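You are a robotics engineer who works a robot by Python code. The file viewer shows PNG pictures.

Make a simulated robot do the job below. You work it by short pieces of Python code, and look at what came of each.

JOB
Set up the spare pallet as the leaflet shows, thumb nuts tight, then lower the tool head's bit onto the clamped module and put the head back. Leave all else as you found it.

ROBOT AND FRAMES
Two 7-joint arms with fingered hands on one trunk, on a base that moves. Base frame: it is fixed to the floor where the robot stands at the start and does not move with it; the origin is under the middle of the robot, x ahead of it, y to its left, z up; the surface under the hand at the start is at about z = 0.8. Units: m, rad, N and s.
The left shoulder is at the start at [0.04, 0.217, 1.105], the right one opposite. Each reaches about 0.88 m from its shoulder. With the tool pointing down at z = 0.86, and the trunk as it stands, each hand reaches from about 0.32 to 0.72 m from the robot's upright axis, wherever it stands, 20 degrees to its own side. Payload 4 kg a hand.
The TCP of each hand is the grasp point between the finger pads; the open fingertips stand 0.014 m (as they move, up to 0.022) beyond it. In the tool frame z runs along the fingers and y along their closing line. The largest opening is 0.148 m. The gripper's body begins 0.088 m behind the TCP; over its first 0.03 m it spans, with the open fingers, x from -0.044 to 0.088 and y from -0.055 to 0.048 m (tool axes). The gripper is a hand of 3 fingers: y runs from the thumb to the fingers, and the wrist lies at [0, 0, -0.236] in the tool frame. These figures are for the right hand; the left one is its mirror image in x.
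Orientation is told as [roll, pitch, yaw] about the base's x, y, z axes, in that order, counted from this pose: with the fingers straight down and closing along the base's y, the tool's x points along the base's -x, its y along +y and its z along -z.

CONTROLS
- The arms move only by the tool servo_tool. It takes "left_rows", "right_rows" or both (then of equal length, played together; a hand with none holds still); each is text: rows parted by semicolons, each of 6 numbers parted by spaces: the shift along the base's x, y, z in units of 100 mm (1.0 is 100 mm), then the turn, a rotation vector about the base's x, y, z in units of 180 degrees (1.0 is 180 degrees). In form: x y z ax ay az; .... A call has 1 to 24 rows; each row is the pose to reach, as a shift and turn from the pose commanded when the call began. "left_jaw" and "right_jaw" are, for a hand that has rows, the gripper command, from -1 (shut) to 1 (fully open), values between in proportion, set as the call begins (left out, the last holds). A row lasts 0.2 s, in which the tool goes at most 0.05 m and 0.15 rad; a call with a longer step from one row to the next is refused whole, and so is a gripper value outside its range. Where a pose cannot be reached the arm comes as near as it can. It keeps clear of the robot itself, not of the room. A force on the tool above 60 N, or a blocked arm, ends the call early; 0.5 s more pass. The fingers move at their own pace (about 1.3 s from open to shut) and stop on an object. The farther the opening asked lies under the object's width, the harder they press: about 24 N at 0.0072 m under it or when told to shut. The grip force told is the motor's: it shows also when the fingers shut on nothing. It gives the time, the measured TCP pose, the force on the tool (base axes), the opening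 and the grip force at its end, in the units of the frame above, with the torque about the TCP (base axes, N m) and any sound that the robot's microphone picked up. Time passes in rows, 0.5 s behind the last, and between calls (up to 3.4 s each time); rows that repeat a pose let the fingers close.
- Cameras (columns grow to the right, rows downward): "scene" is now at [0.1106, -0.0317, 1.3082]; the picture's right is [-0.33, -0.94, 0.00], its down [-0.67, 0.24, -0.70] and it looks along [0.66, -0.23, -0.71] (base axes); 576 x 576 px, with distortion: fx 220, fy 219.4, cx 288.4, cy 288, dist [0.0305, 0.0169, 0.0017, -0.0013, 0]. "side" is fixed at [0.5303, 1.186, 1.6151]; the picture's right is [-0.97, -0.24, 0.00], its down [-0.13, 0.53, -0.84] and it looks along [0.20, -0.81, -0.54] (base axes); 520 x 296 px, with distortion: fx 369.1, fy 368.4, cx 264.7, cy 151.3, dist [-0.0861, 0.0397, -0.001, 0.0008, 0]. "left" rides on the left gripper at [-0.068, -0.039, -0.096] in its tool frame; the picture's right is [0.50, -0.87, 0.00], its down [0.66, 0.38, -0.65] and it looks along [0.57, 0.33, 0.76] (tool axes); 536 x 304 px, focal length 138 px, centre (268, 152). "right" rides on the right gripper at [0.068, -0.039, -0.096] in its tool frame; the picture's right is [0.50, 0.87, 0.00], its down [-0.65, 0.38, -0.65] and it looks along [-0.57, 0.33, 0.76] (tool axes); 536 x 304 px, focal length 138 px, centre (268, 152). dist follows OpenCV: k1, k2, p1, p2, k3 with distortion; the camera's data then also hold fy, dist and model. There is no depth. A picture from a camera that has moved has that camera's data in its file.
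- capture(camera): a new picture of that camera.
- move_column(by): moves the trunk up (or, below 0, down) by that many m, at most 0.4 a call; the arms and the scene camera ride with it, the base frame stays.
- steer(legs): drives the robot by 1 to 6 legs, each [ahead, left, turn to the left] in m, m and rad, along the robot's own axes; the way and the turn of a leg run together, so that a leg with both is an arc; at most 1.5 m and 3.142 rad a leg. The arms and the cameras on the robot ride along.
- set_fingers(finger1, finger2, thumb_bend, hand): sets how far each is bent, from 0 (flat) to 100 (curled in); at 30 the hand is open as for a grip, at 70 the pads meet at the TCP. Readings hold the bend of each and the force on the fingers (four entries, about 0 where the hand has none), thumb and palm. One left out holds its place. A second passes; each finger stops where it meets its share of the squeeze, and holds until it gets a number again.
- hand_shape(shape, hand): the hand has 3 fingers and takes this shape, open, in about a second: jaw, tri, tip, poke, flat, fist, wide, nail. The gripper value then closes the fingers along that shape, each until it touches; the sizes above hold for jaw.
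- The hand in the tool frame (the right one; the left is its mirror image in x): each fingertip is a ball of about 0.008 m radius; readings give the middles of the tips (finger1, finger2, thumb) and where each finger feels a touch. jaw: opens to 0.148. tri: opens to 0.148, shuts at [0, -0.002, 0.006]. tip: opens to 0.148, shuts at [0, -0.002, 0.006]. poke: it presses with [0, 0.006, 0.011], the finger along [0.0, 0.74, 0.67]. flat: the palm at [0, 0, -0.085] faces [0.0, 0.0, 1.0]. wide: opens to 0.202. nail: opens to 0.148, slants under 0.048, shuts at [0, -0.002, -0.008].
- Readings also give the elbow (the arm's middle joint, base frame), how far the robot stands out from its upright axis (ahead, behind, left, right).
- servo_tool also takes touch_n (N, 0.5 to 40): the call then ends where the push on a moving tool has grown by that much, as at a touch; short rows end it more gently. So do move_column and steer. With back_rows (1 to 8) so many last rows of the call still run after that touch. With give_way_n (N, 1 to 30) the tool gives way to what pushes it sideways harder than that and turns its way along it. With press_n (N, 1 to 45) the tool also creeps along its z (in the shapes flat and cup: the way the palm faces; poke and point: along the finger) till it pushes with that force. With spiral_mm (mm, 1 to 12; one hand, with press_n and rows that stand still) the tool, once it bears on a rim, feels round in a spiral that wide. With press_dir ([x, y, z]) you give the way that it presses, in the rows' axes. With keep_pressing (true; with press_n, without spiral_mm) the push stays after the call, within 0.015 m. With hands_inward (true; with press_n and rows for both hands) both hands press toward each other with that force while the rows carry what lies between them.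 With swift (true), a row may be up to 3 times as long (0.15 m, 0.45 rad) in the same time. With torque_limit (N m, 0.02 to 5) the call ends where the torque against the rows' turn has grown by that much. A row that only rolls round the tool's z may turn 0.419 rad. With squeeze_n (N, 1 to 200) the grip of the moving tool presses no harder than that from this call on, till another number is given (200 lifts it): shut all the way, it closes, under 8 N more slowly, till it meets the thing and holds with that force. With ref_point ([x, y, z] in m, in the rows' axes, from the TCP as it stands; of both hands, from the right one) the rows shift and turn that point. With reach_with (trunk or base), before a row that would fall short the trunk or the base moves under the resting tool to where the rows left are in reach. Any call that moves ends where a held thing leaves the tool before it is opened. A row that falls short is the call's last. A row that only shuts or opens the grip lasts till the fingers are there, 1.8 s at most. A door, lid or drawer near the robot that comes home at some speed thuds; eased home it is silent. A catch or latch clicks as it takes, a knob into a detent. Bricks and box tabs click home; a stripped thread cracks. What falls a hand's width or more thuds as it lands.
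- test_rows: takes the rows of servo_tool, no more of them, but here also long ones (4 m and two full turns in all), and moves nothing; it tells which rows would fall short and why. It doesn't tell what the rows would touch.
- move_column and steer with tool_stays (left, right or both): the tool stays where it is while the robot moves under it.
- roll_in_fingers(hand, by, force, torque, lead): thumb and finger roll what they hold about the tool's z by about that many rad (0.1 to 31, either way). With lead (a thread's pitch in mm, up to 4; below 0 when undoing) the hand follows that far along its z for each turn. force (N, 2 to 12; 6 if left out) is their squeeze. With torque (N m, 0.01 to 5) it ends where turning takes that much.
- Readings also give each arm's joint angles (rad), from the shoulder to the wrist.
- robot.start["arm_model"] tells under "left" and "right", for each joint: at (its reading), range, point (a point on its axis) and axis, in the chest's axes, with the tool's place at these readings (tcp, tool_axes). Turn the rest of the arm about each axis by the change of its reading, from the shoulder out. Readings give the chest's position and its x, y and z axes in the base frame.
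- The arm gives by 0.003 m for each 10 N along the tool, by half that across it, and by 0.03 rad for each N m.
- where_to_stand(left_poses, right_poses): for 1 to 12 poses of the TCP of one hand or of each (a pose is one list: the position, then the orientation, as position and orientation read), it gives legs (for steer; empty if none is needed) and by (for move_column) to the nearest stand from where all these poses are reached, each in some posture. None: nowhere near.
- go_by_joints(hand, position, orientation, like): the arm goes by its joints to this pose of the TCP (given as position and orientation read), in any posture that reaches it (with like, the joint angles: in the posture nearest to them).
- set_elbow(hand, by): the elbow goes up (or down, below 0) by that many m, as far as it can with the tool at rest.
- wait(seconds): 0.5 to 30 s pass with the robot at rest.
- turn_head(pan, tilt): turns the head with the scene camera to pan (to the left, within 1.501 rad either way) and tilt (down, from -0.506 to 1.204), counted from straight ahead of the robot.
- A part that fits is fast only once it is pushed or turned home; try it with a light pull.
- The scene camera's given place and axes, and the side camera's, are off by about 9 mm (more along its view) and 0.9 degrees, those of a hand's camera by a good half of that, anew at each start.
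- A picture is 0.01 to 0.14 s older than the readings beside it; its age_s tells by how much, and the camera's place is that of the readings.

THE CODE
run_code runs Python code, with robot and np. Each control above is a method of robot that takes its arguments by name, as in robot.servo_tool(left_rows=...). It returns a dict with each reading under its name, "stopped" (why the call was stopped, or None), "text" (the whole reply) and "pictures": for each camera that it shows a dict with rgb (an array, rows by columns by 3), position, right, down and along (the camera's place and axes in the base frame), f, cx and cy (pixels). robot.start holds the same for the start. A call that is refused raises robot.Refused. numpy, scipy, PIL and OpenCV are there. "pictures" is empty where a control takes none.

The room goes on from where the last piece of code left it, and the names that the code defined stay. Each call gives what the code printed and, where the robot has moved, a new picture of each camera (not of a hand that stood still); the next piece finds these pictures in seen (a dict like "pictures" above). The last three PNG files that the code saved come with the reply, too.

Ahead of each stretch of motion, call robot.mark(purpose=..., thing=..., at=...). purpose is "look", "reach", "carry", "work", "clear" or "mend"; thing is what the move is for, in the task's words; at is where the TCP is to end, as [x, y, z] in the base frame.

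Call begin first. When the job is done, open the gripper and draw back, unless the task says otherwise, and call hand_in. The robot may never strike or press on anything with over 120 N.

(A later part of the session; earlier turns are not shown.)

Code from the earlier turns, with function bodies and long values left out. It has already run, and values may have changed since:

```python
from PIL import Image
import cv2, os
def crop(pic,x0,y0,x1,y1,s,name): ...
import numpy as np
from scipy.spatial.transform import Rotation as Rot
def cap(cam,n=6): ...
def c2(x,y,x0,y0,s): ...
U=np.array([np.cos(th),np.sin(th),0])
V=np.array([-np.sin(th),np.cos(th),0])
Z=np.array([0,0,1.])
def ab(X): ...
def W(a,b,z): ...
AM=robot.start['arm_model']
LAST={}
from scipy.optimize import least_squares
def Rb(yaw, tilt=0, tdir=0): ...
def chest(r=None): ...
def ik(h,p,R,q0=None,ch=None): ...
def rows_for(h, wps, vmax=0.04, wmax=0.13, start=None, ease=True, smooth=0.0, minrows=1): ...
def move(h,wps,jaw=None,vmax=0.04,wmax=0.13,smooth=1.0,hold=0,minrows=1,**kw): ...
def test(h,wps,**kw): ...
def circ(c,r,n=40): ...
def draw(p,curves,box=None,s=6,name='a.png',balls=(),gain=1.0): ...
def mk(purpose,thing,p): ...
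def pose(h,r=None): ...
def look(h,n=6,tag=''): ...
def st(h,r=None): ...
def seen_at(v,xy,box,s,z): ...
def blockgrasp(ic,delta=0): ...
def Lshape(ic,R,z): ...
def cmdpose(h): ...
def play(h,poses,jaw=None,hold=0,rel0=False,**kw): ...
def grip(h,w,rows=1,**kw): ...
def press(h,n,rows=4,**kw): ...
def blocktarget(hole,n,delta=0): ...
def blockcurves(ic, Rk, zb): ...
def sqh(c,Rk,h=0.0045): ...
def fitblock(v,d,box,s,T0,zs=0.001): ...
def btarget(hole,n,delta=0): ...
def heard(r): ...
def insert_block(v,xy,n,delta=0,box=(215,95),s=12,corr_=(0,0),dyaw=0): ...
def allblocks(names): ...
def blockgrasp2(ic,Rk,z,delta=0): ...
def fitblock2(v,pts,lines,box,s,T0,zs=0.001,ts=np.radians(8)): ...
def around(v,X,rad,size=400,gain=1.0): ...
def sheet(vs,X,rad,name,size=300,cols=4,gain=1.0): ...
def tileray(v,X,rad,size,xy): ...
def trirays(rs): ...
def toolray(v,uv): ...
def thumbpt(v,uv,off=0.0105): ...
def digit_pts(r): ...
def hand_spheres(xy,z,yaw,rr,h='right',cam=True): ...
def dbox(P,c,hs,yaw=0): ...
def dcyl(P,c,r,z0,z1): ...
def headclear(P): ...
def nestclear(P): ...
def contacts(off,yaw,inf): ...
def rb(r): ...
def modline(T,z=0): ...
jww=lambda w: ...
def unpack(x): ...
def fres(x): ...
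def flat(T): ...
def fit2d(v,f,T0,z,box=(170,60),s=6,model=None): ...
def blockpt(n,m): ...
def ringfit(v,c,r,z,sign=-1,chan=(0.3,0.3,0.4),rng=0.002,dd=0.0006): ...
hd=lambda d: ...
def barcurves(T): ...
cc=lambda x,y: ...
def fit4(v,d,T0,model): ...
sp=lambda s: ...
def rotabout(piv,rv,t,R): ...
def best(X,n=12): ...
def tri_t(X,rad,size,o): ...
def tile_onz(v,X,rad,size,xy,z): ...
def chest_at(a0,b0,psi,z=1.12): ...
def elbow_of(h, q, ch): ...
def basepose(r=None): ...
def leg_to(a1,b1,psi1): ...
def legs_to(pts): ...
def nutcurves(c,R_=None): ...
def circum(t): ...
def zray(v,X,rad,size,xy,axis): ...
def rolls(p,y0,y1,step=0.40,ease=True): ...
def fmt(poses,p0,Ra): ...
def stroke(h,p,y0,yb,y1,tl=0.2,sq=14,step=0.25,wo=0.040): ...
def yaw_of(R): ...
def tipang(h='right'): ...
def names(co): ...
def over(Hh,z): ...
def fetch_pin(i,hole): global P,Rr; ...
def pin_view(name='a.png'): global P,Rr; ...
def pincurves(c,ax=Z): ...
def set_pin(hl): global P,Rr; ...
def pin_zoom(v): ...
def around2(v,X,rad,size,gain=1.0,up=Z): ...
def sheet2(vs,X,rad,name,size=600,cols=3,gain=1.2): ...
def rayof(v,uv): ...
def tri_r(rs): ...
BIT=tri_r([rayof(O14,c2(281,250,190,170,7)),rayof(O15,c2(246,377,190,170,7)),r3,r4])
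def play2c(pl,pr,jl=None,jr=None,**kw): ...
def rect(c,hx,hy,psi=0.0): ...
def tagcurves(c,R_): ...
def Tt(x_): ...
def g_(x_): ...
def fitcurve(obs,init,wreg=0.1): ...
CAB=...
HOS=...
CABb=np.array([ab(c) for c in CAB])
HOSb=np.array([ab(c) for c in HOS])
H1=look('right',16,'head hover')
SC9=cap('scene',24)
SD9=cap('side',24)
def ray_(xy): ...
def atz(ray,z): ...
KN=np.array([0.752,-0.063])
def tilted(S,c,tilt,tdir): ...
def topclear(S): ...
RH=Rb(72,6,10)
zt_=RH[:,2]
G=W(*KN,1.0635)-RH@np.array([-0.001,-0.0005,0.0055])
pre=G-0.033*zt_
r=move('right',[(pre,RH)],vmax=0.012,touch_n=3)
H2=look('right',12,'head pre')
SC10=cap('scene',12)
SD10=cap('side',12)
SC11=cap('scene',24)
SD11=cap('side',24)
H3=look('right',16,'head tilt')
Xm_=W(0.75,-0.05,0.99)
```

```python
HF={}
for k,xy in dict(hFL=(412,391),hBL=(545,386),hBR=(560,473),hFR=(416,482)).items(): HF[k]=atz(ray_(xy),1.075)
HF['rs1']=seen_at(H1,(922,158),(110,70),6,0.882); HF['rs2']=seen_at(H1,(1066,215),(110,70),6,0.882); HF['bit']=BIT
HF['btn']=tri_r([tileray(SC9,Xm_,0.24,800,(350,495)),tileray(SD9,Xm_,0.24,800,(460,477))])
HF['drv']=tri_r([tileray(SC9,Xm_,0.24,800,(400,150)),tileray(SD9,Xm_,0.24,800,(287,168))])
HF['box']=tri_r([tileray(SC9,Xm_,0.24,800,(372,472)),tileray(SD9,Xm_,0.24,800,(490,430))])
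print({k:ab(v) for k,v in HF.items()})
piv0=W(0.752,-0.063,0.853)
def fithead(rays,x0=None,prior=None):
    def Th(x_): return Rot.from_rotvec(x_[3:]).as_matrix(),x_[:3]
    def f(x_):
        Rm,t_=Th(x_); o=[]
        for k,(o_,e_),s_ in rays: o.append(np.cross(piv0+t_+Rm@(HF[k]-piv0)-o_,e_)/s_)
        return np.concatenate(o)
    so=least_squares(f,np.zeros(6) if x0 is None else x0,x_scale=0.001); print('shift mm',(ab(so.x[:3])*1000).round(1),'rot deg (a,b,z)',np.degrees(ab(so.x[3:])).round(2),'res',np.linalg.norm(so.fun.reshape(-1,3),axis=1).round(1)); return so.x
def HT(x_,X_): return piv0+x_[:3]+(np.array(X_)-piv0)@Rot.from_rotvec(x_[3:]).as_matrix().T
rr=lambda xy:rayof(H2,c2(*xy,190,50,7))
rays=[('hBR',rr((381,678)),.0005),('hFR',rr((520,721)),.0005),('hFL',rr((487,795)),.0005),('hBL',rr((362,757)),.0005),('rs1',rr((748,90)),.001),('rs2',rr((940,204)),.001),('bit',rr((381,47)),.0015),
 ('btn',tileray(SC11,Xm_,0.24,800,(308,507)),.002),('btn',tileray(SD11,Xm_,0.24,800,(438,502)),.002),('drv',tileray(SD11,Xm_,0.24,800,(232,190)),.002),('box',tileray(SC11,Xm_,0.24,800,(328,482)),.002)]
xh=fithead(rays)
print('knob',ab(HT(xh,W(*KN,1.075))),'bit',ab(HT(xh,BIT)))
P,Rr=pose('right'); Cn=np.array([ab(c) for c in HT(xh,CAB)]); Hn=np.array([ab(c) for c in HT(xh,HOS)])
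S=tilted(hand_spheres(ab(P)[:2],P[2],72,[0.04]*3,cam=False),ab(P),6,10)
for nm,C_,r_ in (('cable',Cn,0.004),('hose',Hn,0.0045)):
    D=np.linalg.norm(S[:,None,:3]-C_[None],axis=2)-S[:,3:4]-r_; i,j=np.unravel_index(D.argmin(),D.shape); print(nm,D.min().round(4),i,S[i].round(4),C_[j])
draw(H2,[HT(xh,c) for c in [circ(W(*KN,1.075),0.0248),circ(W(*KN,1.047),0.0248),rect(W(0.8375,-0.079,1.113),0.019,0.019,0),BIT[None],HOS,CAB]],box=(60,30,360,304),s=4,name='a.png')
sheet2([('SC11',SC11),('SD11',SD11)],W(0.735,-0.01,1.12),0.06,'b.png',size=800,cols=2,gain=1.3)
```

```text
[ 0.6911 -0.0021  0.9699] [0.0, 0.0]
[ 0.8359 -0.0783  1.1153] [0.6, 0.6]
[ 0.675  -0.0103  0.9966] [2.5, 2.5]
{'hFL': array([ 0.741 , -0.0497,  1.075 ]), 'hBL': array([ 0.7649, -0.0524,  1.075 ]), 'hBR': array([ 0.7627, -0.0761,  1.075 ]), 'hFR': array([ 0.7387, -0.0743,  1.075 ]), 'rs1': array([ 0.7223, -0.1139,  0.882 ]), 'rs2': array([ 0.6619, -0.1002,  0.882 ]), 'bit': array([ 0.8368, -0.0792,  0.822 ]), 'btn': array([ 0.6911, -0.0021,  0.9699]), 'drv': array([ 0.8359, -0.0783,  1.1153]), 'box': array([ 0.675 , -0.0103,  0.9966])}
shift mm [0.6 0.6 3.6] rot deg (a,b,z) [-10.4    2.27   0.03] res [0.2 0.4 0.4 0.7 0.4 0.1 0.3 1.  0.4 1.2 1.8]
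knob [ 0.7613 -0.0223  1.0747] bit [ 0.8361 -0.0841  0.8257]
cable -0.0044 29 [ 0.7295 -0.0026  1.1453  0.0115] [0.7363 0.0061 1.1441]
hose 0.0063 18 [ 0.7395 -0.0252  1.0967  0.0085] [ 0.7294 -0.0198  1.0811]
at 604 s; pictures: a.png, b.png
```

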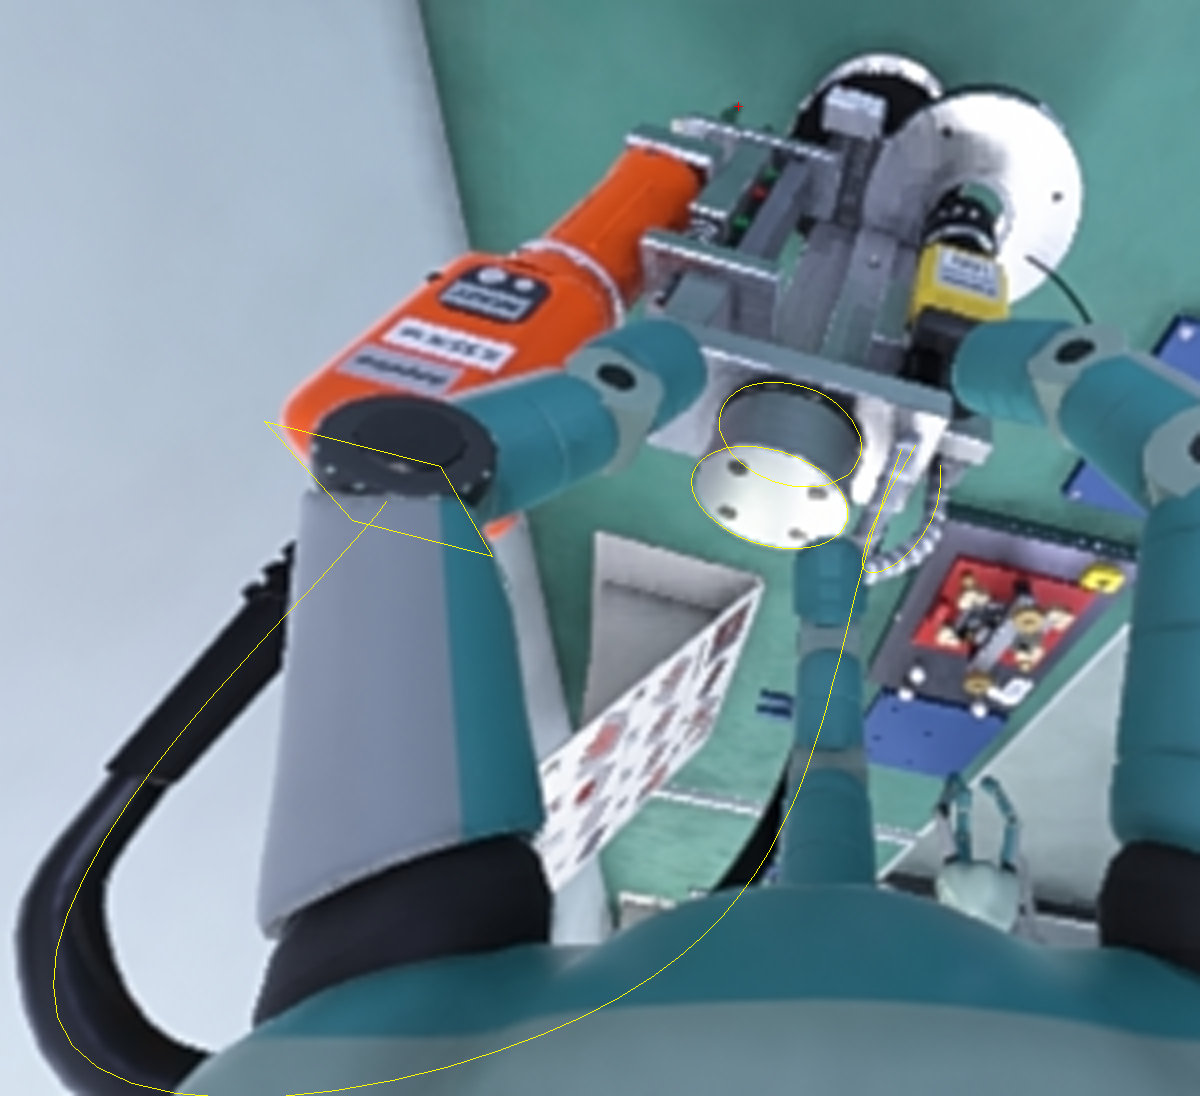

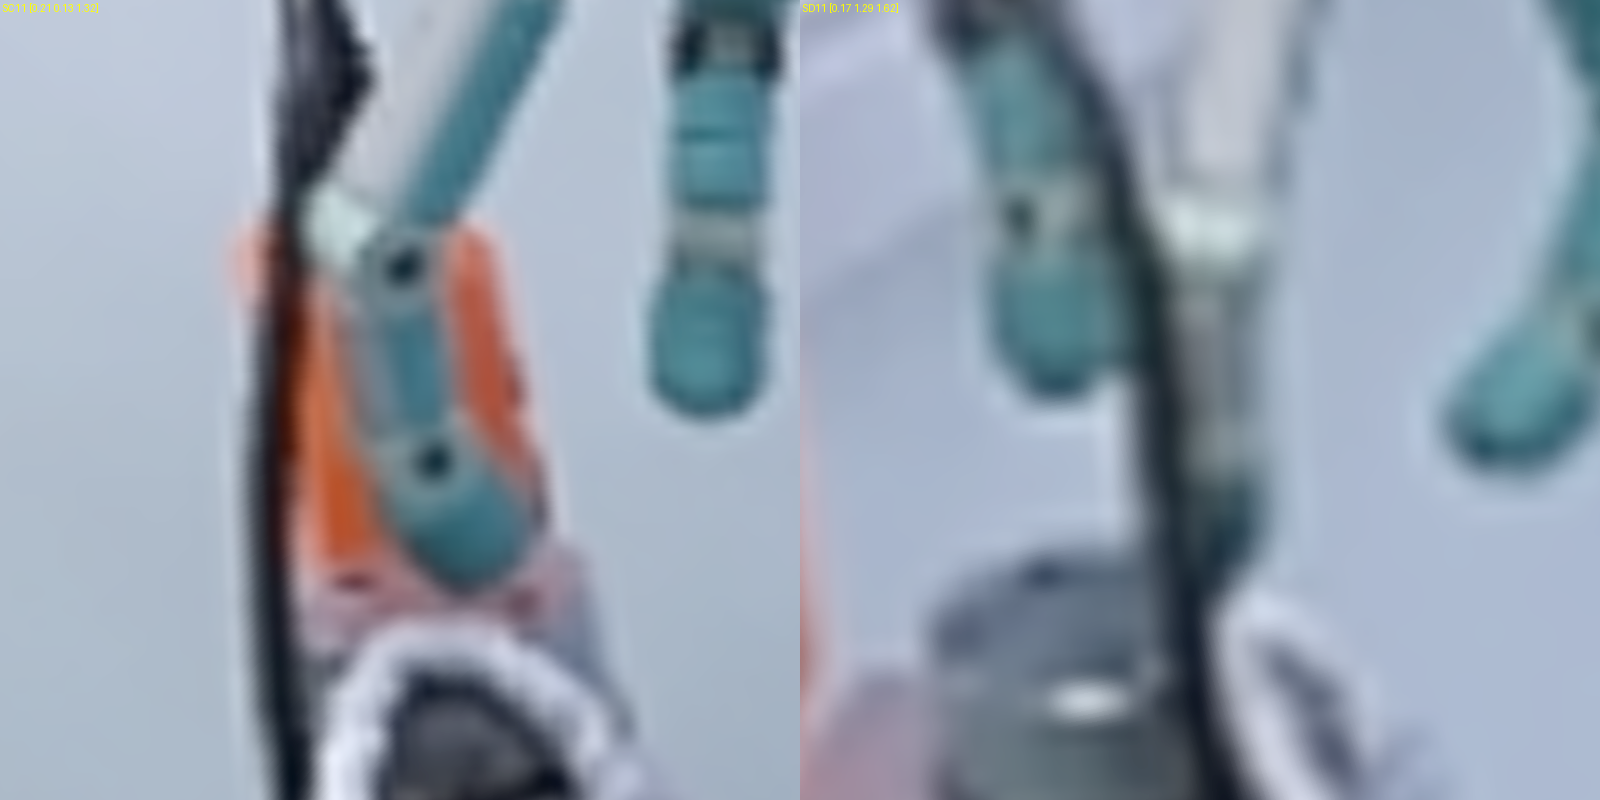

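```python
P,Rr=pose('right'); back=W(0.750,-0.14,1.105)
mk('mend','tool head',back)
s_=np.cumsum(np.r_[0.5,np.ones(19)]); s_/=s_[-1]
r=play('right',[(P+(back-P)*k,Rr) for k in s_],rel0=True); st('right',r)
SC12=cap('scene',16); SC12['hand']='scene'; SD12=cap('side',16); SD12['hand']='side'; H4=look('right',16,'head back')
sheet2([('SC9',SC9),('SC12',SC12),('SD9',SD9),('SD12',SD12)],Xm_,0.24,'b.png',size=700,cols=2,gain=1.2)
draw(H4,[circ(W(*KN,1.075),0.0248),circ(W(*KN,1.047),0.0248),HOS,CAB]+[v[None] for v in HF.values()],box=(150,50,350,220),s=6,name='a.png');
```

```text
right abz [ 0.7501 -0.1404  1.1054] rpy [-5.16 -2.81 71.88] F [0.2 0.4 0.1] M [ 0.01 -0.02  0.  ] w 0.0617 g 0.0 ff [0.0, 0.0, 0.1, 0.0, 0.1, 0.0] q7 0.016 t 608.8 | None
at 609 s; pictures: scene, right, side, b.png, a.png
```

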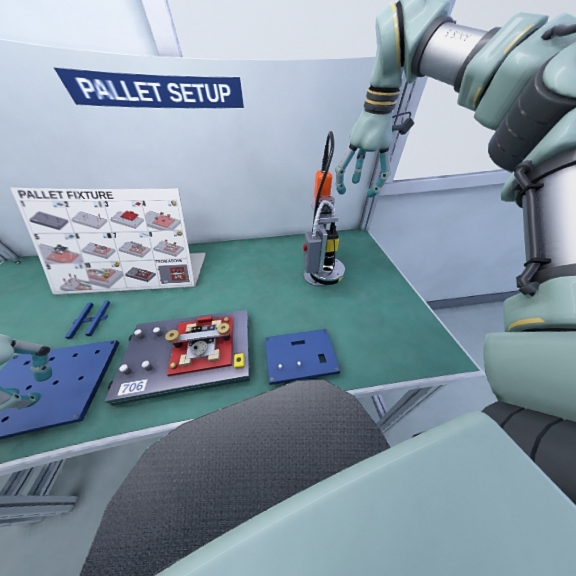

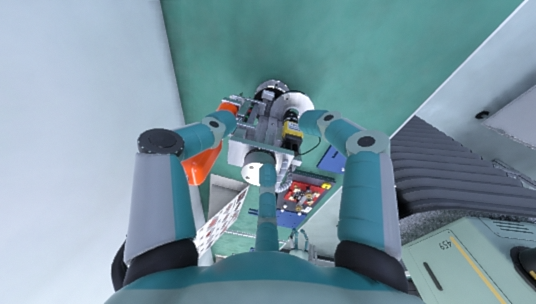

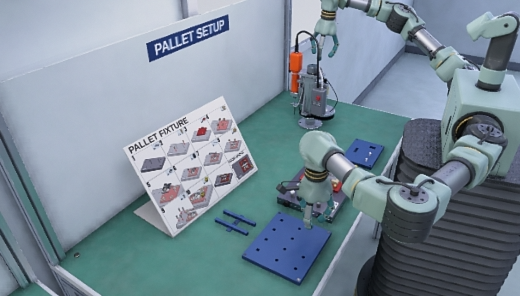

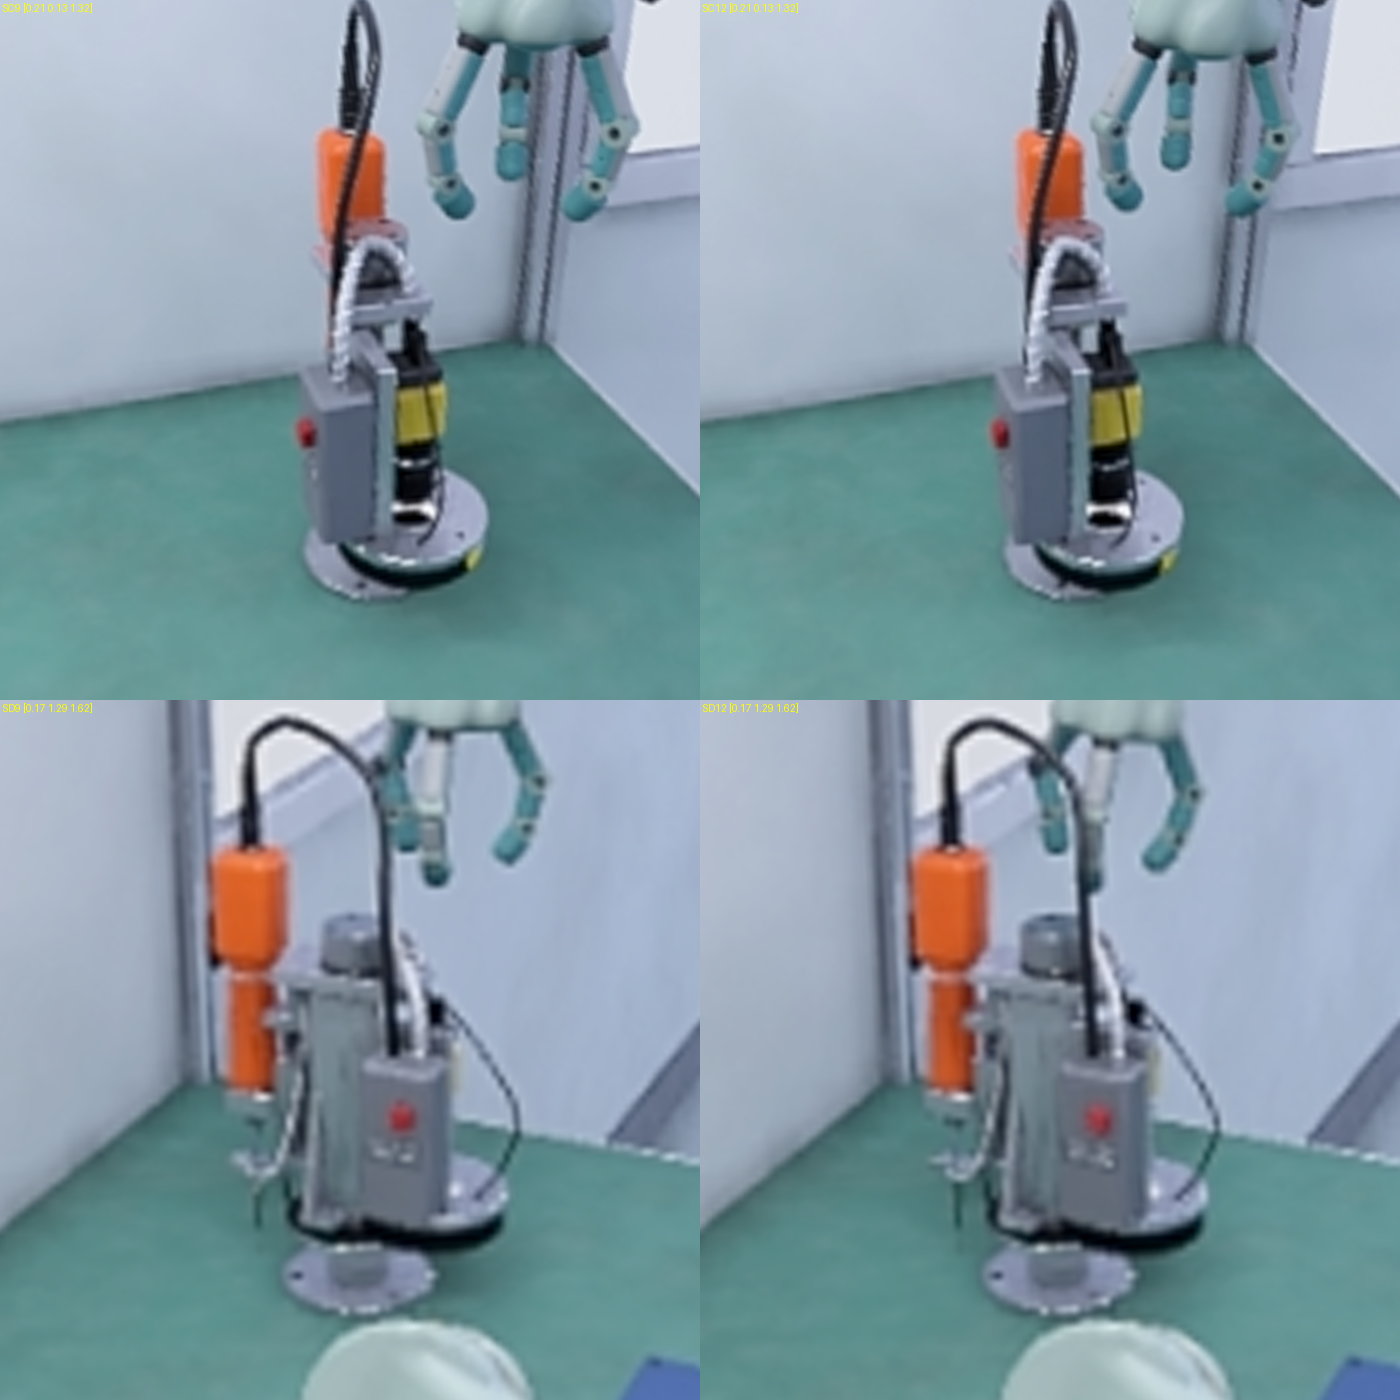

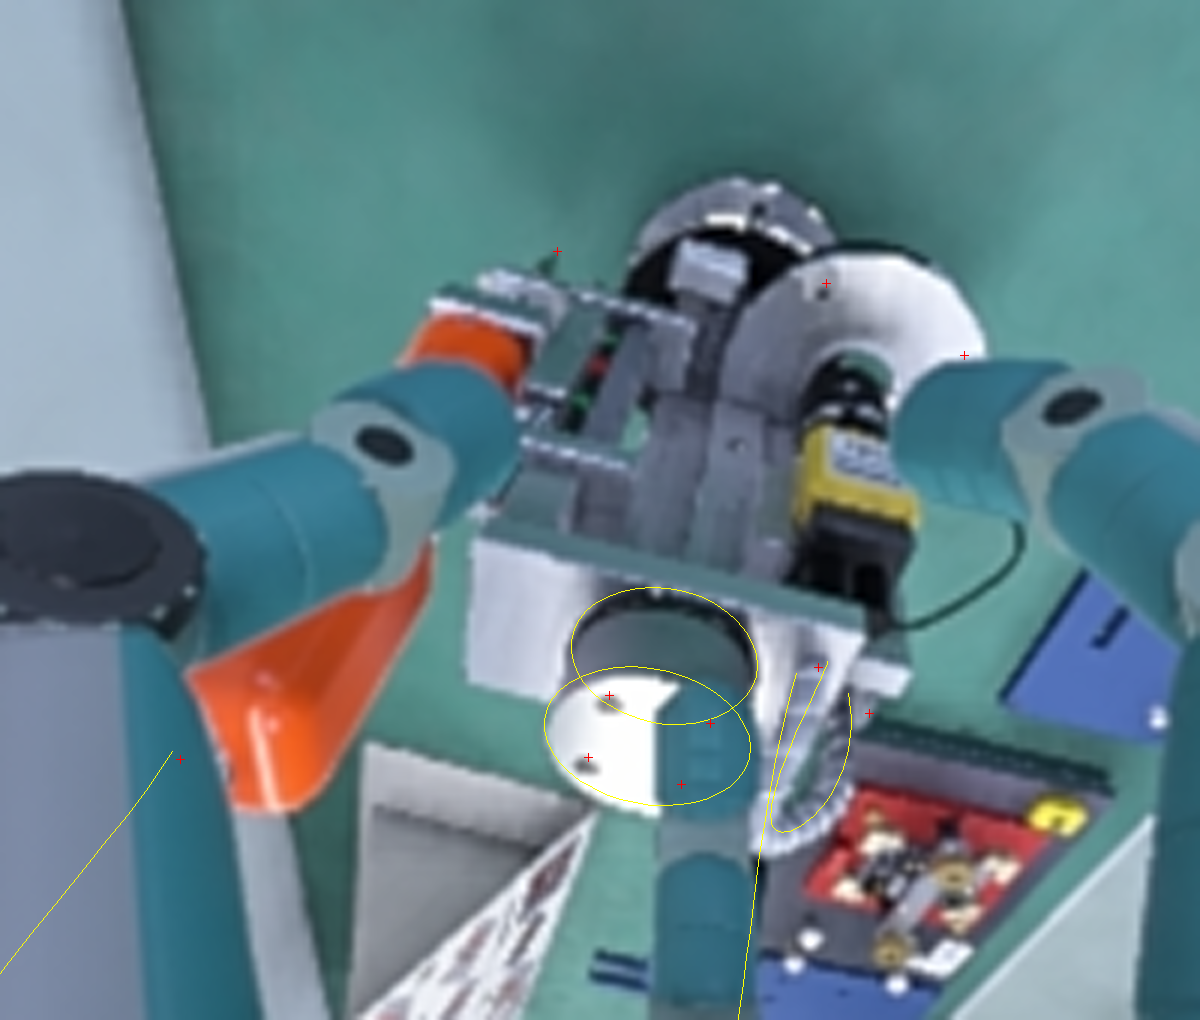

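```python
rr=lambda xy:rayof(H4,c2(*xy,150,50,6))
xh=fithead([('hBR',rr((608,703)),.0005),('hBL',rr((586,765)),.0005),('rs1',rr((823,294)),.001),('bit',rr((555,254)),.0015),('btn',tileray(SC12,Xm_,0.24,700,(302,433)),.002),('btn',tileray(SD12,Xm_,0.24,700,(400,418)),.002),('drv',tileray(SD12,Xm_,0.24,700,(250,147)),.002),('drv',tileray(SC12,Xm_,0.24,700,(348,131)),.002)])
print(ab(HT(xh,W(*KN,1.075))),ab(HT(xh,BIT)))
def Rside(hdg,pitch=0):
    z_=np.cos(np.radians(hdg))*U+np.sin(np.radians(hdg))*V; z_=z_*np.cos(np.radians(pitch))-Z*np.sin(np.radians(pitch)); x_=np.cross(Z,z_); x_/=np.linalg.norm(x_); return np.c_[x_,np.cross(z_,x_),z_]
RS=Rside(75); Gs=W(0.751,-0.084,1.079); pre=Gs-0.085*RS[:,2]
def about(p_,R_,piv,deg,t_): Rm=Rot.from_euler('z',np.radians(deg)).as_matrix(); return piv+t_+Rm@(p_-piv),Rm@R_
TGT=W(0.495,0.288,0.855)
Gm,Rm_=about(Gs,RS,BIT,55,TGT-BIT); Gmid,Rmid=about(Gs,RS,BIT,25,W(0.70,0.10,0.91)-BIT); print(ab(Gm),ab(Gmid))
P,Rr=pose('right')
w1=[(W(0.735,-0.195,1.105),Rr),(W(0.715,-0.20,1.085),RS),(pre,RS)]
t=test('right',w1,vmax=0.04,wmax=0.14)
t=test('right',w1+[(Gs,RS),(Gs+0.06*Z,RS),(Gmid,Rmid),(Gm+0.05*Z,Rm_),(Gm,Rm_)],vmax=0.04,wmax=0.14)
q=np.array(LAST['right_joint angles'])
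for p_,R_ in rows_for('right',w1+[(Gs,RS),(Gs+0.06*Z,RS),(Gmid,Rmid),(Gm+0.05*Z,Rm_),(Gm,Rm_)],vmax=0.04,wmax=0.14)[1::3]:
    q,e,er=ik('right',p_,R_,q); J=elbow_of('right',q,chest()); print(ab(p_),q.round(2),round(e,4),'elbow',ab(J[3]).round(2),'wrist',ab(J[5]).round(2))
```

```text
shift mm [0.7 3.1 0.4] rot deg (a,b,z) [ 0.16 -0.14 -0.66] res [0.2 0.2 0.7 0.6 0.5 0.4 0.3 0.5]
[ 0.7522 -0.0606  1.0754] [ 0.8374 -0.077   0.8226]
[0.4497 0.2149 1.112 ] [0.6243 0.0594 1.167 ]
19 right hand would fall short: row 7, 8, 9, 10, 11, 12, 13, 14, 15, 16, 17, 18, 19 (row 7: the arm is stretched; short by 0.002 m and 0.122 rad; another posture of the arm reaches the last pose; with reach_with the robot looks for a place from which the rows are in reach)
right fingertips at the last pose, as now bent (base frame): [[0.625, -0.344, 1.099], [0.683, -0.379, 1.099], [0.654, -0.361, 1.04]]
24 right hand would fall short: row 5, 6, 7, 8, 9, 10, 11, 12, 13, 14 (row 5: the arm is stretched; short by 0.003 m and 0.14 rad; another posture of the arm reaches the last pose; with reach_with the robot looks for a place from which the rows are in reach)
right fingertips at the last pose, as now bent (base frame): [[0.458, 0.07, 1.132], [0.52, 0.097, 1.132], [0.489, 0.084, 1.073]]
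[ 0.7348 -0.195   1.1048] [ 2.17  0.76 -2.04  0.94 -1.92  2.09 -0.09] 0.0 elbow [ 0.45 -0.25  1.27] wrist [ 0.71 -0.2   1.34]
[ 0.7308 -0.196   1.1008] [ 2.04  0.66 -2.06  0.45 -1.81  2.4  -0.34] 0.0 elbow [ 0.48 -0.22  1.24] wrist [ 0.74 -0.27  1.32]
[ 0.7268 -0.197   1.0968] [ 1.92  0.67 -2.02  0.19 -1.77  2.69 -0.43] 0.0075 elbow [ 0.49 -0.22  1.21] wrist [ 0.73 -0.34  1.28]
[ 0.7228 -0.198   1.0928] [ 1.8   0.77 -1.82  0.19 -1.61  2.71 -0.15] 0.0077 elbow [ 0.48 -0.25  1.18] wrist [ 0.72 -0.39  1.22]
[ 0.7188 -0.199   1.0888] [ 1.64  0.78 -1.78  0.04 -1.4   2.85 -0.02] 0.0015 elbow [ 0.49 -0.25  1.13] wrist [ 0.7  -0.43  1.15]
[ 0.7168 -0.1956  1.0842] [ 1.49  0.81 -1.55  0.04 -1.1   2.66  0.39] 0.019 elbow [ 0.48 -0.26  1.1 ] wrist [ 0.69 -0.44  1.08]
[ 0.751  -0.084   1.0811] [ 1.4   1.09 -1.41  1.14 -0.42  1.29  1.18] 0.0 elbow [ 0.41 -0.34  1.09] wrist [ 0.69 -0.31  1.08]
[ 0.7107 -0.0384  1.1479] [ 1.54  1.1  -1.42  1.29 -0.47  1.29  1.34] 0.0 elbow [ 0.41 -0.34  1.12] wrist [ 0.68 -0.27  1.15]
[0.6325 0.05   1.1651] [ 1.57  1.03 -1.41  1.51 -0.44  1.26  1.39] 0.0 elbow [ 0.43 -0.33  1.12] wrist [ 0.67 -0.18  1.17]
[0.5446 0.1304 1.1647] [ 1.56  0.92 -1.41  1.71 -0.41  1.21  1.42] 0.0 elbow [ 0.46 -0.29  1.12] wrist [ 0.64 -0.09  1.16]
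[0.4555 0.2098 1.1621] [ 1.56  0.71 -1.42  1.82 -0.38  1.14  1.44] 0.0 elbow [ 0.5  -0.23  1.12] wrist [0.6  0.03 1.16]
at 609 s; pictures: scene, side
```

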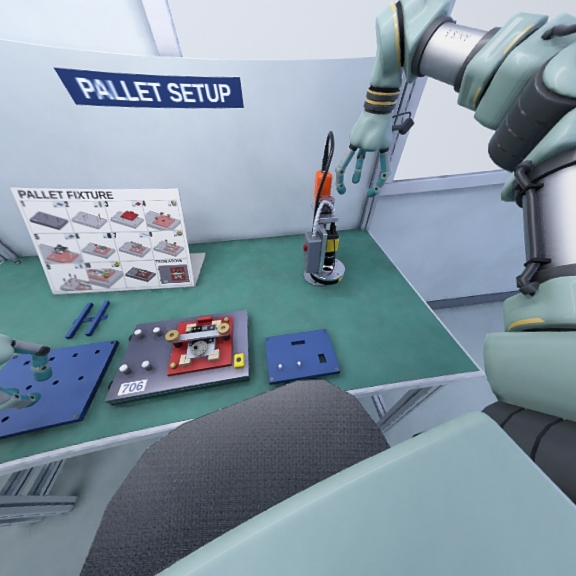

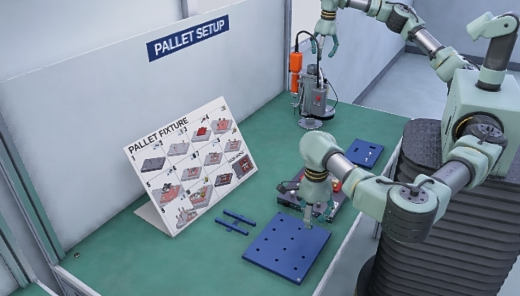

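```python
import inspect
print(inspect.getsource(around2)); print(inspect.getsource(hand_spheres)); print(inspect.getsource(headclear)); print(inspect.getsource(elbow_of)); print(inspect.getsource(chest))
vr=look('right',12); sc=cap('scene',12); sc['hand']='scene'; sd=cap('side',12); sd['hand']='side'
Image.fromarray(cv2.resize(vr['rgb'],None,fx=2.5,fy=2.5,interpolation=cv2.INTER_CUBIC)).save('a.png')
Image.fromarray(cv2.resize(sc['rgb'],None,fx=2,fy=2,interpolation=cv2.INTER_CUBIC)).save('b.png')
Image.fromarray(cv2.resize(sd['rgb'],None,fx=2.5,fy=2.5,interpolation=cv2.INTER_CUBIC)).save('c.png')
print(LAST['text'])
```

```text
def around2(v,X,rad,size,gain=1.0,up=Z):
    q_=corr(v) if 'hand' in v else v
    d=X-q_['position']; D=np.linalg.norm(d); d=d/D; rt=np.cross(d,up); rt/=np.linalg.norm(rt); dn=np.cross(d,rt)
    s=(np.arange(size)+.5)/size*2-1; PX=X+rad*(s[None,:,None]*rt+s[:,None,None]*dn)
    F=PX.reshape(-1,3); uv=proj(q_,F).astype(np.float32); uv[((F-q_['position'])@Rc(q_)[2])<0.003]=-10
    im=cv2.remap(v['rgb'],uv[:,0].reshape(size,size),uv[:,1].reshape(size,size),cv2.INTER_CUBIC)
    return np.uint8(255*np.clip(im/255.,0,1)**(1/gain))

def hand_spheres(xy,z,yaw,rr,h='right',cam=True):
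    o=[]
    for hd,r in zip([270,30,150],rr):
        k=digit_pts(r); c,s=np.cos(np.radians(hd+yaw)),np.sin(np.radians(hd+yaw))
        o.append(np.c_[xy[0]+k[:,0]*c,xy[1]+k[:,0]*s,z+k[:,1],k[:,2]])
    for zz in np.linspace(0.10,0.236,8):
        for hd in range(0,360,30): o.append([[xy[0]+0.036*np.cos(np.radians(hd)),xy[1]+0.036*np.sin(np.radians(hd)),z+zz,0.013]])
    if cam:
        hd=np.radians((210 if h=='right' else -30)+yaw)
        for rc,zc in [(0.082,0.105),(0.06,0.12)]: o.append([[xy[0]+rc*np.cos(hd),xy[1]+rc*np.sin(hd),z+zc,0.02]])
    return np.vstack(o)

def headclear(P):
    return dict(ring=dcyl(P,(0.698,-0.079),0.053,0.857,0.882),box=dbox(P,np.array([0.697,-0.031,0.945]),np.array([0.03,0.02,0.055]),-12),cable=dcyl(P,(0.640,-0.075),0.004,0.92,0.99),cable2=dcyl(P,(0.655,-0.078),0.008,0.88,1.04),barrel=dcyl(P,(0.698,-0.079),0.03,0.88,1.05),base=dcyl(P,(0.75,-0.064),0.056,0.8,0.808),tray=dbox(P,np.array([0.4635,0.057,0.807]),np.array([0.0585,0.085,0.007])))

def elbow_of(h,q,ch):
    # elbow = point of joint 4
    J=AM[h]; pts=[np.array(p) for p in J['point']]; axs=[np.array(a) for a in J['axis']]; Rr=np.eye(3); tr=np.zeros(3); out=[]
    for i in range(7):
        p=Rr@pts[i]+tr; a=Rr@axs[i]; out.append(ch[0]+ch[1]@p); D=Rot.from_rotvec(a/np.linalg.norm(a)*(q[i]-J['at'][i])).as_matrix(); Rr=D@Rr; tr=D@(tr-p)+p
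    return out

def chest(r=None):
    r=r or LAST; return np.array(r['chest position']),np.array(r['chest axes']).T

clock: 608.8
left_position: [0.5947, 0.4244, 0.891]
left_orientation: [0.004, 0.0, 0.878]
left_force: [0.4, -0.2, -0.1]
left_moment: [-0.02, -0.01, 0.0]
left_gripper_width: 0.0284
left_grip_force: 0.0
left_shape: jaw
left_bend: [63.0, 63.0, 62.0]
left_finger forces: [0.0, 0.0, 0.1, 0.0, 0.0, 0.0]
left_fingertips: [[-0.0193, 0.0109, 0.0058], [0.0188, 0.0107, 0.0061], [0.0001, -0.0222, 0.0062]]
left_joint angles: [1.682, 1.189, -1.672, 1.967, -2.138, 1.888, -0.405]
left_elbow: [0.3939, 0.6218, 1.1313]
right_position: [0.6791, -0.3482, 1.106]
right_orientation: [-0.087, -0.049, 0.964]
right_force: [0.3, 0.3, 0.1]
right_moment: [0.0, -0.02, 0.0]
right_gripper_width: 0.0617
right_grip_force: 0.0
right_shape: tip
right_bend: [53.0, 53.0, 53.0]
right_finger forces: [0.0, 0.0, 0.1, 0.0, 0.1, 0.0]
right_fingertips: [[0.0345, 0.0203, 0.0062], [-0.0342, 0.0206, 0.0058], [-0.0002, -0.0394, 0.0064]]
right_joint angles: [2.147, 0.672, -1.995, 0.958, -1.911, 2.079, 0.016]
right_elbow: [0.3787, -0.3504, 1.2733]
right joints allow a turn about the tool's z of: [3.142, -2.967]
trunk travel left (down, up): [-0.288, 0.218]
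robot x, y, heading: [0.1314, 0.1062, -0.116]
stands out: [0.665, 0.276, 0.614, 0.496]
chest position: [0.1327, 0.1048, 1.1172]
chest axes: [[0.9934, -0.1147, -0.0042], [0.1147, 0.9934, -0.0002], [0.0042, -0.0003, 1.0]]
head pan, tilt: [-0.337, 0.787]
at 609 s; pictures: a.png, b.png, c.png
```

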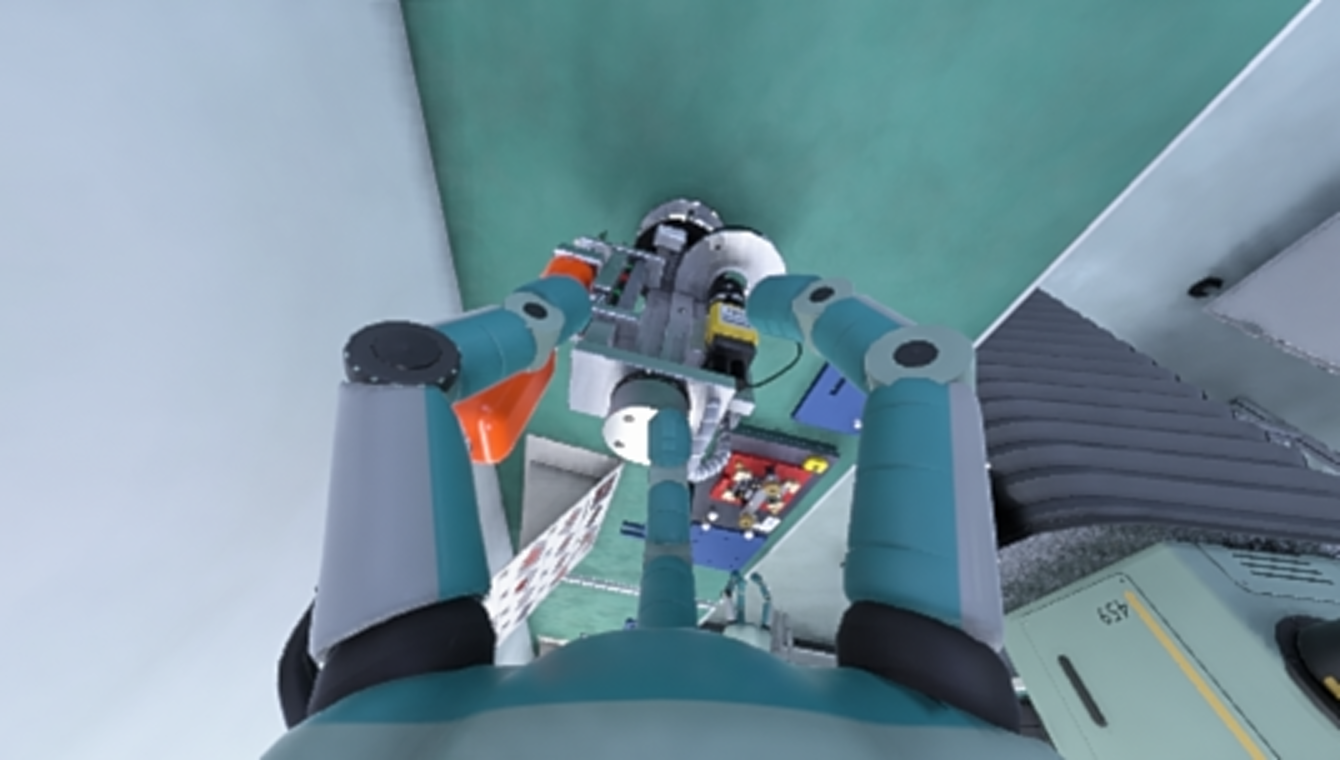

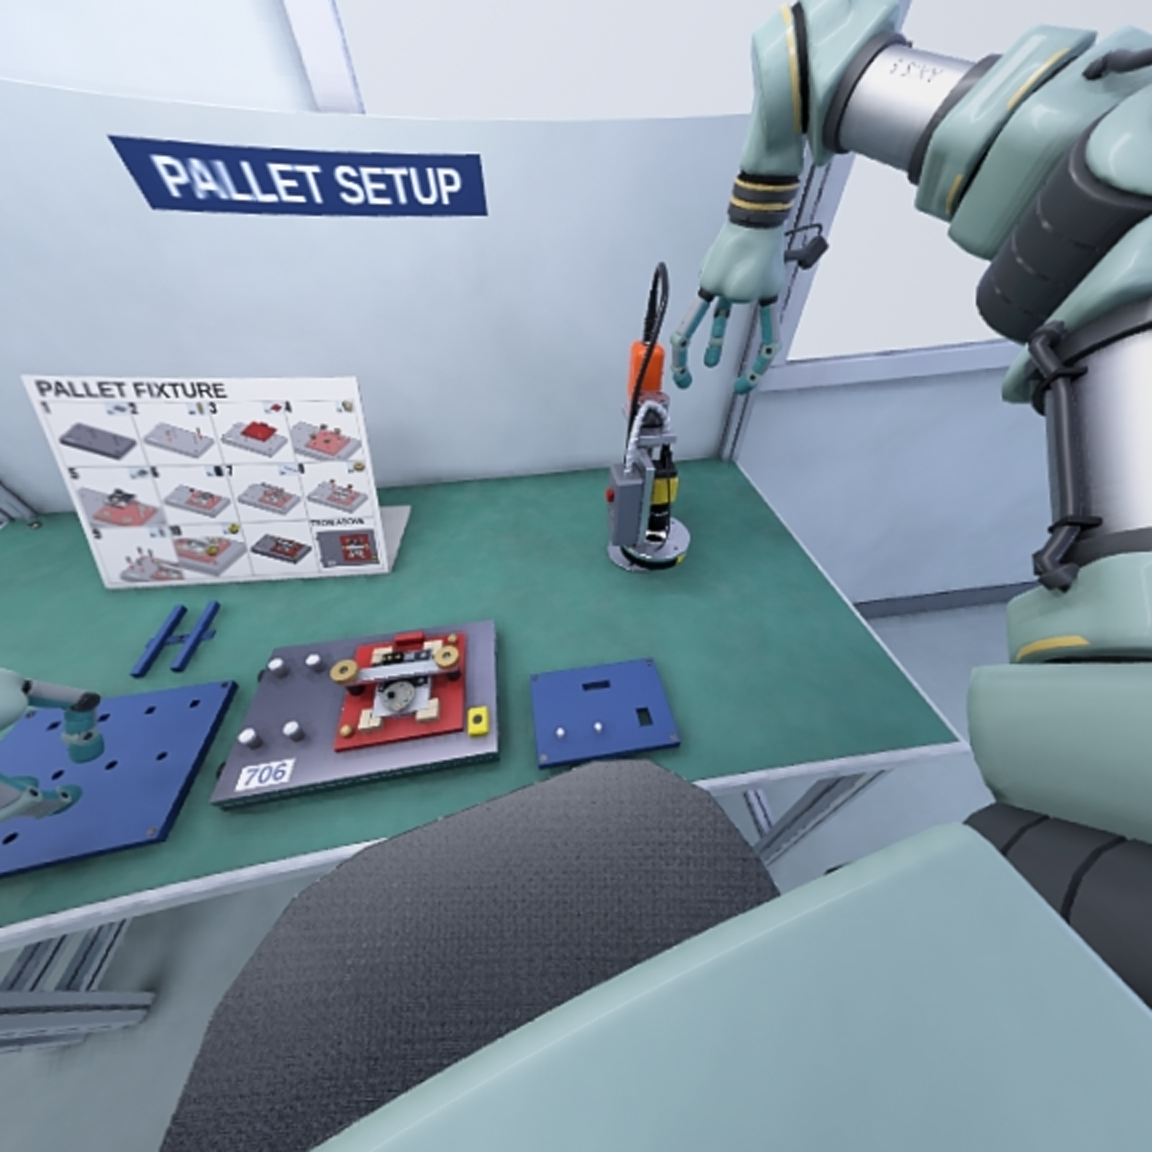

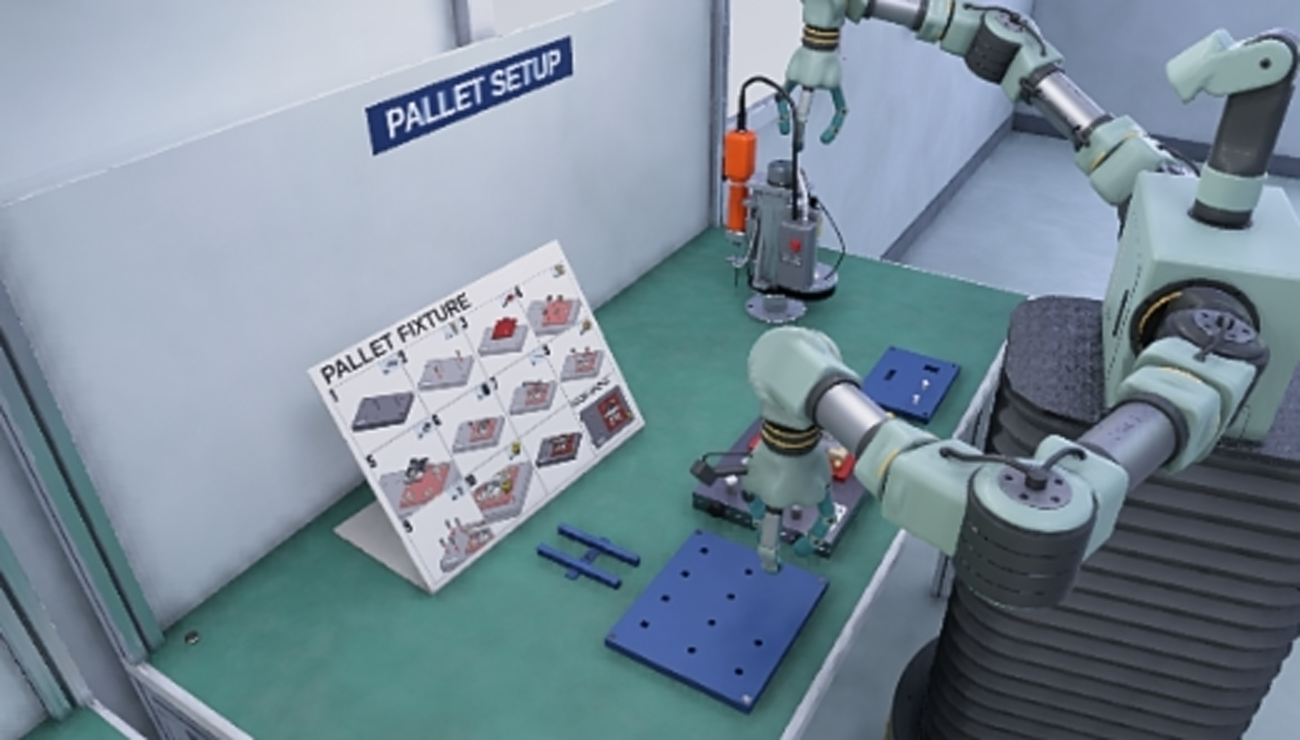

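```python
print(digit_pts(0.008).round(4)); print(digit_pts(0.056).round(4))
print(np.round(CABb,3)[::3]); print(np.round(HOSb,3)[::2]); print(xh)
print(AM['right']['range'])
```

```text
[[ 0.008  -0.005   0.0085]
 [ 0.0107 -0.0009  0.0087]
 [ 0.0134  0.0032  0.0089]
 [ 0.0161  0.0073  0.0091]
 [ 0.0188  0.0114  0.0093]
 [ 0.0215  0.0155  0.0095]
 [ 0.0215  0.0155  0.0095]
 [ 0.0264  0.0212  0.0099]
 [ 0.0313  0.0269  0.0103]
 [ 0.0362  0.0326  0.0107]
 [ 0.0411  0.0383  0.0111]
 [ 0.046   0.044   0.0115]
 [ 0.046   0.044   0.0115]
 [ 0.0444  0.0522  0.0116]
 [ 0.0428  0.0604  0.0117]
 [ 0.0412  0.0686  0.0118]
 [ 0.0396  0.0768  0.0119]
 [ 0.038   0.085   0.012 ]]
[[ 0.056  -0.005   0.0085]
 [ 0.0573 -0.0009  0.0087]
 [ 0.0586  0.0032  0.0089]
 [ 0.0599  0.0073  0.0091]
 [ 0.0612  0.0114  0.0093]
 [ 0.0625  0.0155  0.0095]
 [ 0.0625  0.0155  0.0095]
 [ 0.0636  0.0212  0.0099]
 [ 0.0647  0.0269  0.0103]
 [ 0.0658  0.0326  0.0107]
 [ 0.0668  0.0383  0.0111]
 [ 0.0679  0.044   0.0115]
 [ 0.0679  0.044   0.0115]
 [ 0.0619  0.0522  0.0116]
 [ 0.056   0.0604  0.0117]
 [ 0.05    0.0686  0.0118]
 [ 0.044   0.0768  0.0119]
 [ 0.038   0.085   0.012 ]]
[[ 0.838 -0.079  1.114]
 [ 0.837 -0.079  1.128]
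 [ 0.838 -0.079  1.145]
 [ 0.838 -0.079  1.162]
 [ 0.836 -0.079  1.179]
 [ 0.832 -0.079  1.193]
 [ 0.823 -0.078  1.203]
 [ 0.81  -0.077  1.208]
 [ 0.792 -0.074  1.206]
 [ 0.772 -0.071  1.201]
 [ 0.755 -0.067  1.193]
 [ 0.742 -0.062  1.183]
 [ 0.733 -0.057  1.171]
 [ 0.727 -0.051  1.158]
 [ 0.723 -0.046  1.142]
 [ 0.72  -0.04   1.123]
 [ 0.718 -0.036  1.102]
 [ 0.716 -0.032  1.078]
 [ 0.713 -0.028  1.051]
 [ 0.709 -0.026  1.021]]
[[ 0.687 -0.023  1.002]
 [ 0.686 -0.023  1.01 ]
 [ 0.686 -0.023  1.017]
 [ 0.687 -0.023  1.024]
 [ 0.689 -0.024  1.032]
 [ 0.691 -0.025  1.038]
 [ 0.693 -0.027  1.045]
 [ 0.696 -0.029  1.052]
 [ 0.699 -0.031  1.057]
 [ 0.702 -0.033  1.063]
 [ 0.705 -0.036  1.068]
 [ 0.708 -0.038  1.072]
 [ 0.711 -0.041  1.076]
 [ 0.713 -0.044  1.079]
 [ 0.715 -0.047  1.081]
 [ 0.717 -0.05   1.082]
 [ 0.718 -0.054  1.082]
 [ 0.719 -0.057  1.082]
 [ 0.72  -0.06   1.081]
 [ 0.72  -0.063  1.08 ]
 [ 0.72  -0.066  1.077]
 [ 0.719 -0.069  1.075]
 [ 0.718 -0.071  1.072]
 [ 0.718 -0.073  1.069]
 [ 0.716 -0.075  1.066]
 [ 0.716 -0.077  1.062]
 [ 0.714 -0.078  1.059]
 [ 0.714 -0.079  1.056]
 [ 0.713 -0.079  1.053]
 [ 0.712 -0.078  1.051]]
[ 0.00158497  0.00273595  0.00042218  0.00201126 -0.00315071 -0.01151204]
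[[-1.15192, 2.96706], [-0.40143, 2.56563], [-2.56563, 2.56563], [0.03491, 2.51327], [-2.86234, 2.86234], [-2.86234, 2.86234], [-3.00197, 3.00197]]
at 609 s; pictures: none, as the robot has not moved
```

```python
Bm=np.array([U,V,Z])
def hs3(p,R,rr,cam=True):
    o=[]
    for hd,r in zip([270,30,150],rr):
        k=digit_pts(r); o.append(np.c_[k[:,0]*np.cos(np.radians(hd)),k[:,0]*np.sin(np.radians(hd)),-k[:,1],k[:,2]])
    for zz in np.linspace(0.10,0.236,8):
        for hd in range(0,360,30): o.append([[0.036*np.cos(np.radians(hd)),0.036*np.sin(np.radians(hd)),-zz,0.013]])
    if cam:
        for rc,zc in [(0.082,0.105),(0.06,0.12)]: o.append([[rc*np.cos(np.radians(-30)),rc*np.sin(np.radians(-30)),-zc,0.02]])
    o=np.vstack(o); return np.c_[(p+o[:,:3]@R.T)@Bm.T,o[:,3]]
sh=np.array([0.0008,0.0025,0,0])
def allclear(S):
    S=S-sh; d=topclear(S)
    d['knob']=dcyl(S,(0.752,-0.063),0.025,1.047,1.075); d['plate']=dbox(S,np.array([0.7535,-0.0665,1.042]),np.array([0.0495,0.0255,0.005]))
    d['cam']=dbox(S,np.array([0.698,-0.079,0.97]),np.array([0.018,0.018,0.08])); d['slide']=dbox(S,np.array([0.82,-0.08,0.97]),np.array([0.035,0.03,0.07])); d['col']=dbox(S,np.array([0.75,-0.045,0.945]),np.array([0.04,0.022,0.092]))
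    d['ring']=dcyl(S,(0.698,-0.079),0.053,0.857,0.882); d['thin']=dcyl(S,(0.655,-0.076),0.02,0.9,1.03)
    return {k:round(float(v)*1000) for k,v in d.items()}
Gs=W(0.752,-0.080,1.079)
for hd in [60,70,80,90]:
    Rg_=Rside(hd,0); print(hd,allclear(hs3(Gs,Rg_,[0.056,0.008,0.008])))
    for back in [0,0.04,0.07]:
        q,e1,e2=ik('right',Gs-back*Rg_[:,2],Rg_,q0=[1.2,0.7,-1.0,1.0,-1.0,1.5,0]); print('   ',back,q.round(2),round(e1,4),round(e2,3))
```

```text
60 {'driver': 50, 'hose': 10, 'cable': 38, 'knob': 0, 'plate': 6, 'cam': 13, 'slide': 23, 'col': 3, 'ring': 118, 'thin': 25}
    0 [ 1.2   1.22 -1.18  1.5  -0.35  0.72  1.43] 0.0 0.0
    0.04 [ 1.15  1.31 -1.15  1.51 -0.32  0.8   1.37] 0.0 0.0
    0.07 [ 1.11  1.37 -1.13  1.51 -0.3   0.87  1.32] 0.0 0.0
70 {'driver': 44, 'hose': 12, 'cable': 39, 'knob': 0, 'plate': 6, 'cam': 18, 'slide': 24, 'col': 2, 'ring': 118, 'thin': 42}
    0 [ 1.21  1.12 -1.13  1.27 -0.53  1.1   1.35] 0.0 0.0
    0.04 [ 1.18  1.18 -1.11  1.24 -0.53  1.21  1.3 ] 0.0 0.0
    0.07 [ 1.17  1.22 -1.09  1.21 -0.54  1.29  1.25] 0.0 0.0
80 {'driver': 37, 'hose': 14, 'cable': 39, 'knob': 0, 'plate': 6, 'cam': 22, 'slide': 24, 'col': 2, 'ring': 118, 'thin': 58}
    0 [ 1.27  0.99 -1.11  0.99 -0.71  1.51  1.21] 0.0 0.0
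    0.04 [ 1.27  1.02 -1.1   0.9  -0.77  1.67  1.13] 0.0 0.0
    0.07 [ 1.28  1.03 -1.1   0.8  -0.82  1.8   1.06] 0.0 0.0
90 {'driver': 28, 'hose': 15, 'cable': 40, 'knob': 0, 'plate': 6, 'cam': 26, 'slide': 23, 'col': 2, 'ring': 119, 'thin': 68}
    0 [ 1.38  0.8  -1.16  0.57 -0.98  2.04  0.92] 0.0 0.0
    0.04 [ 1.46  0.71 -1.26  0.19 -1.22  2.47  0.58] 0.0024 0.013
    0.07 [ 1.46  0.76 -1.25  0.19 -1.25  2.49  0.56] 0.009 0.048
at 609 s; pictures: none, as the robot has not moved
```

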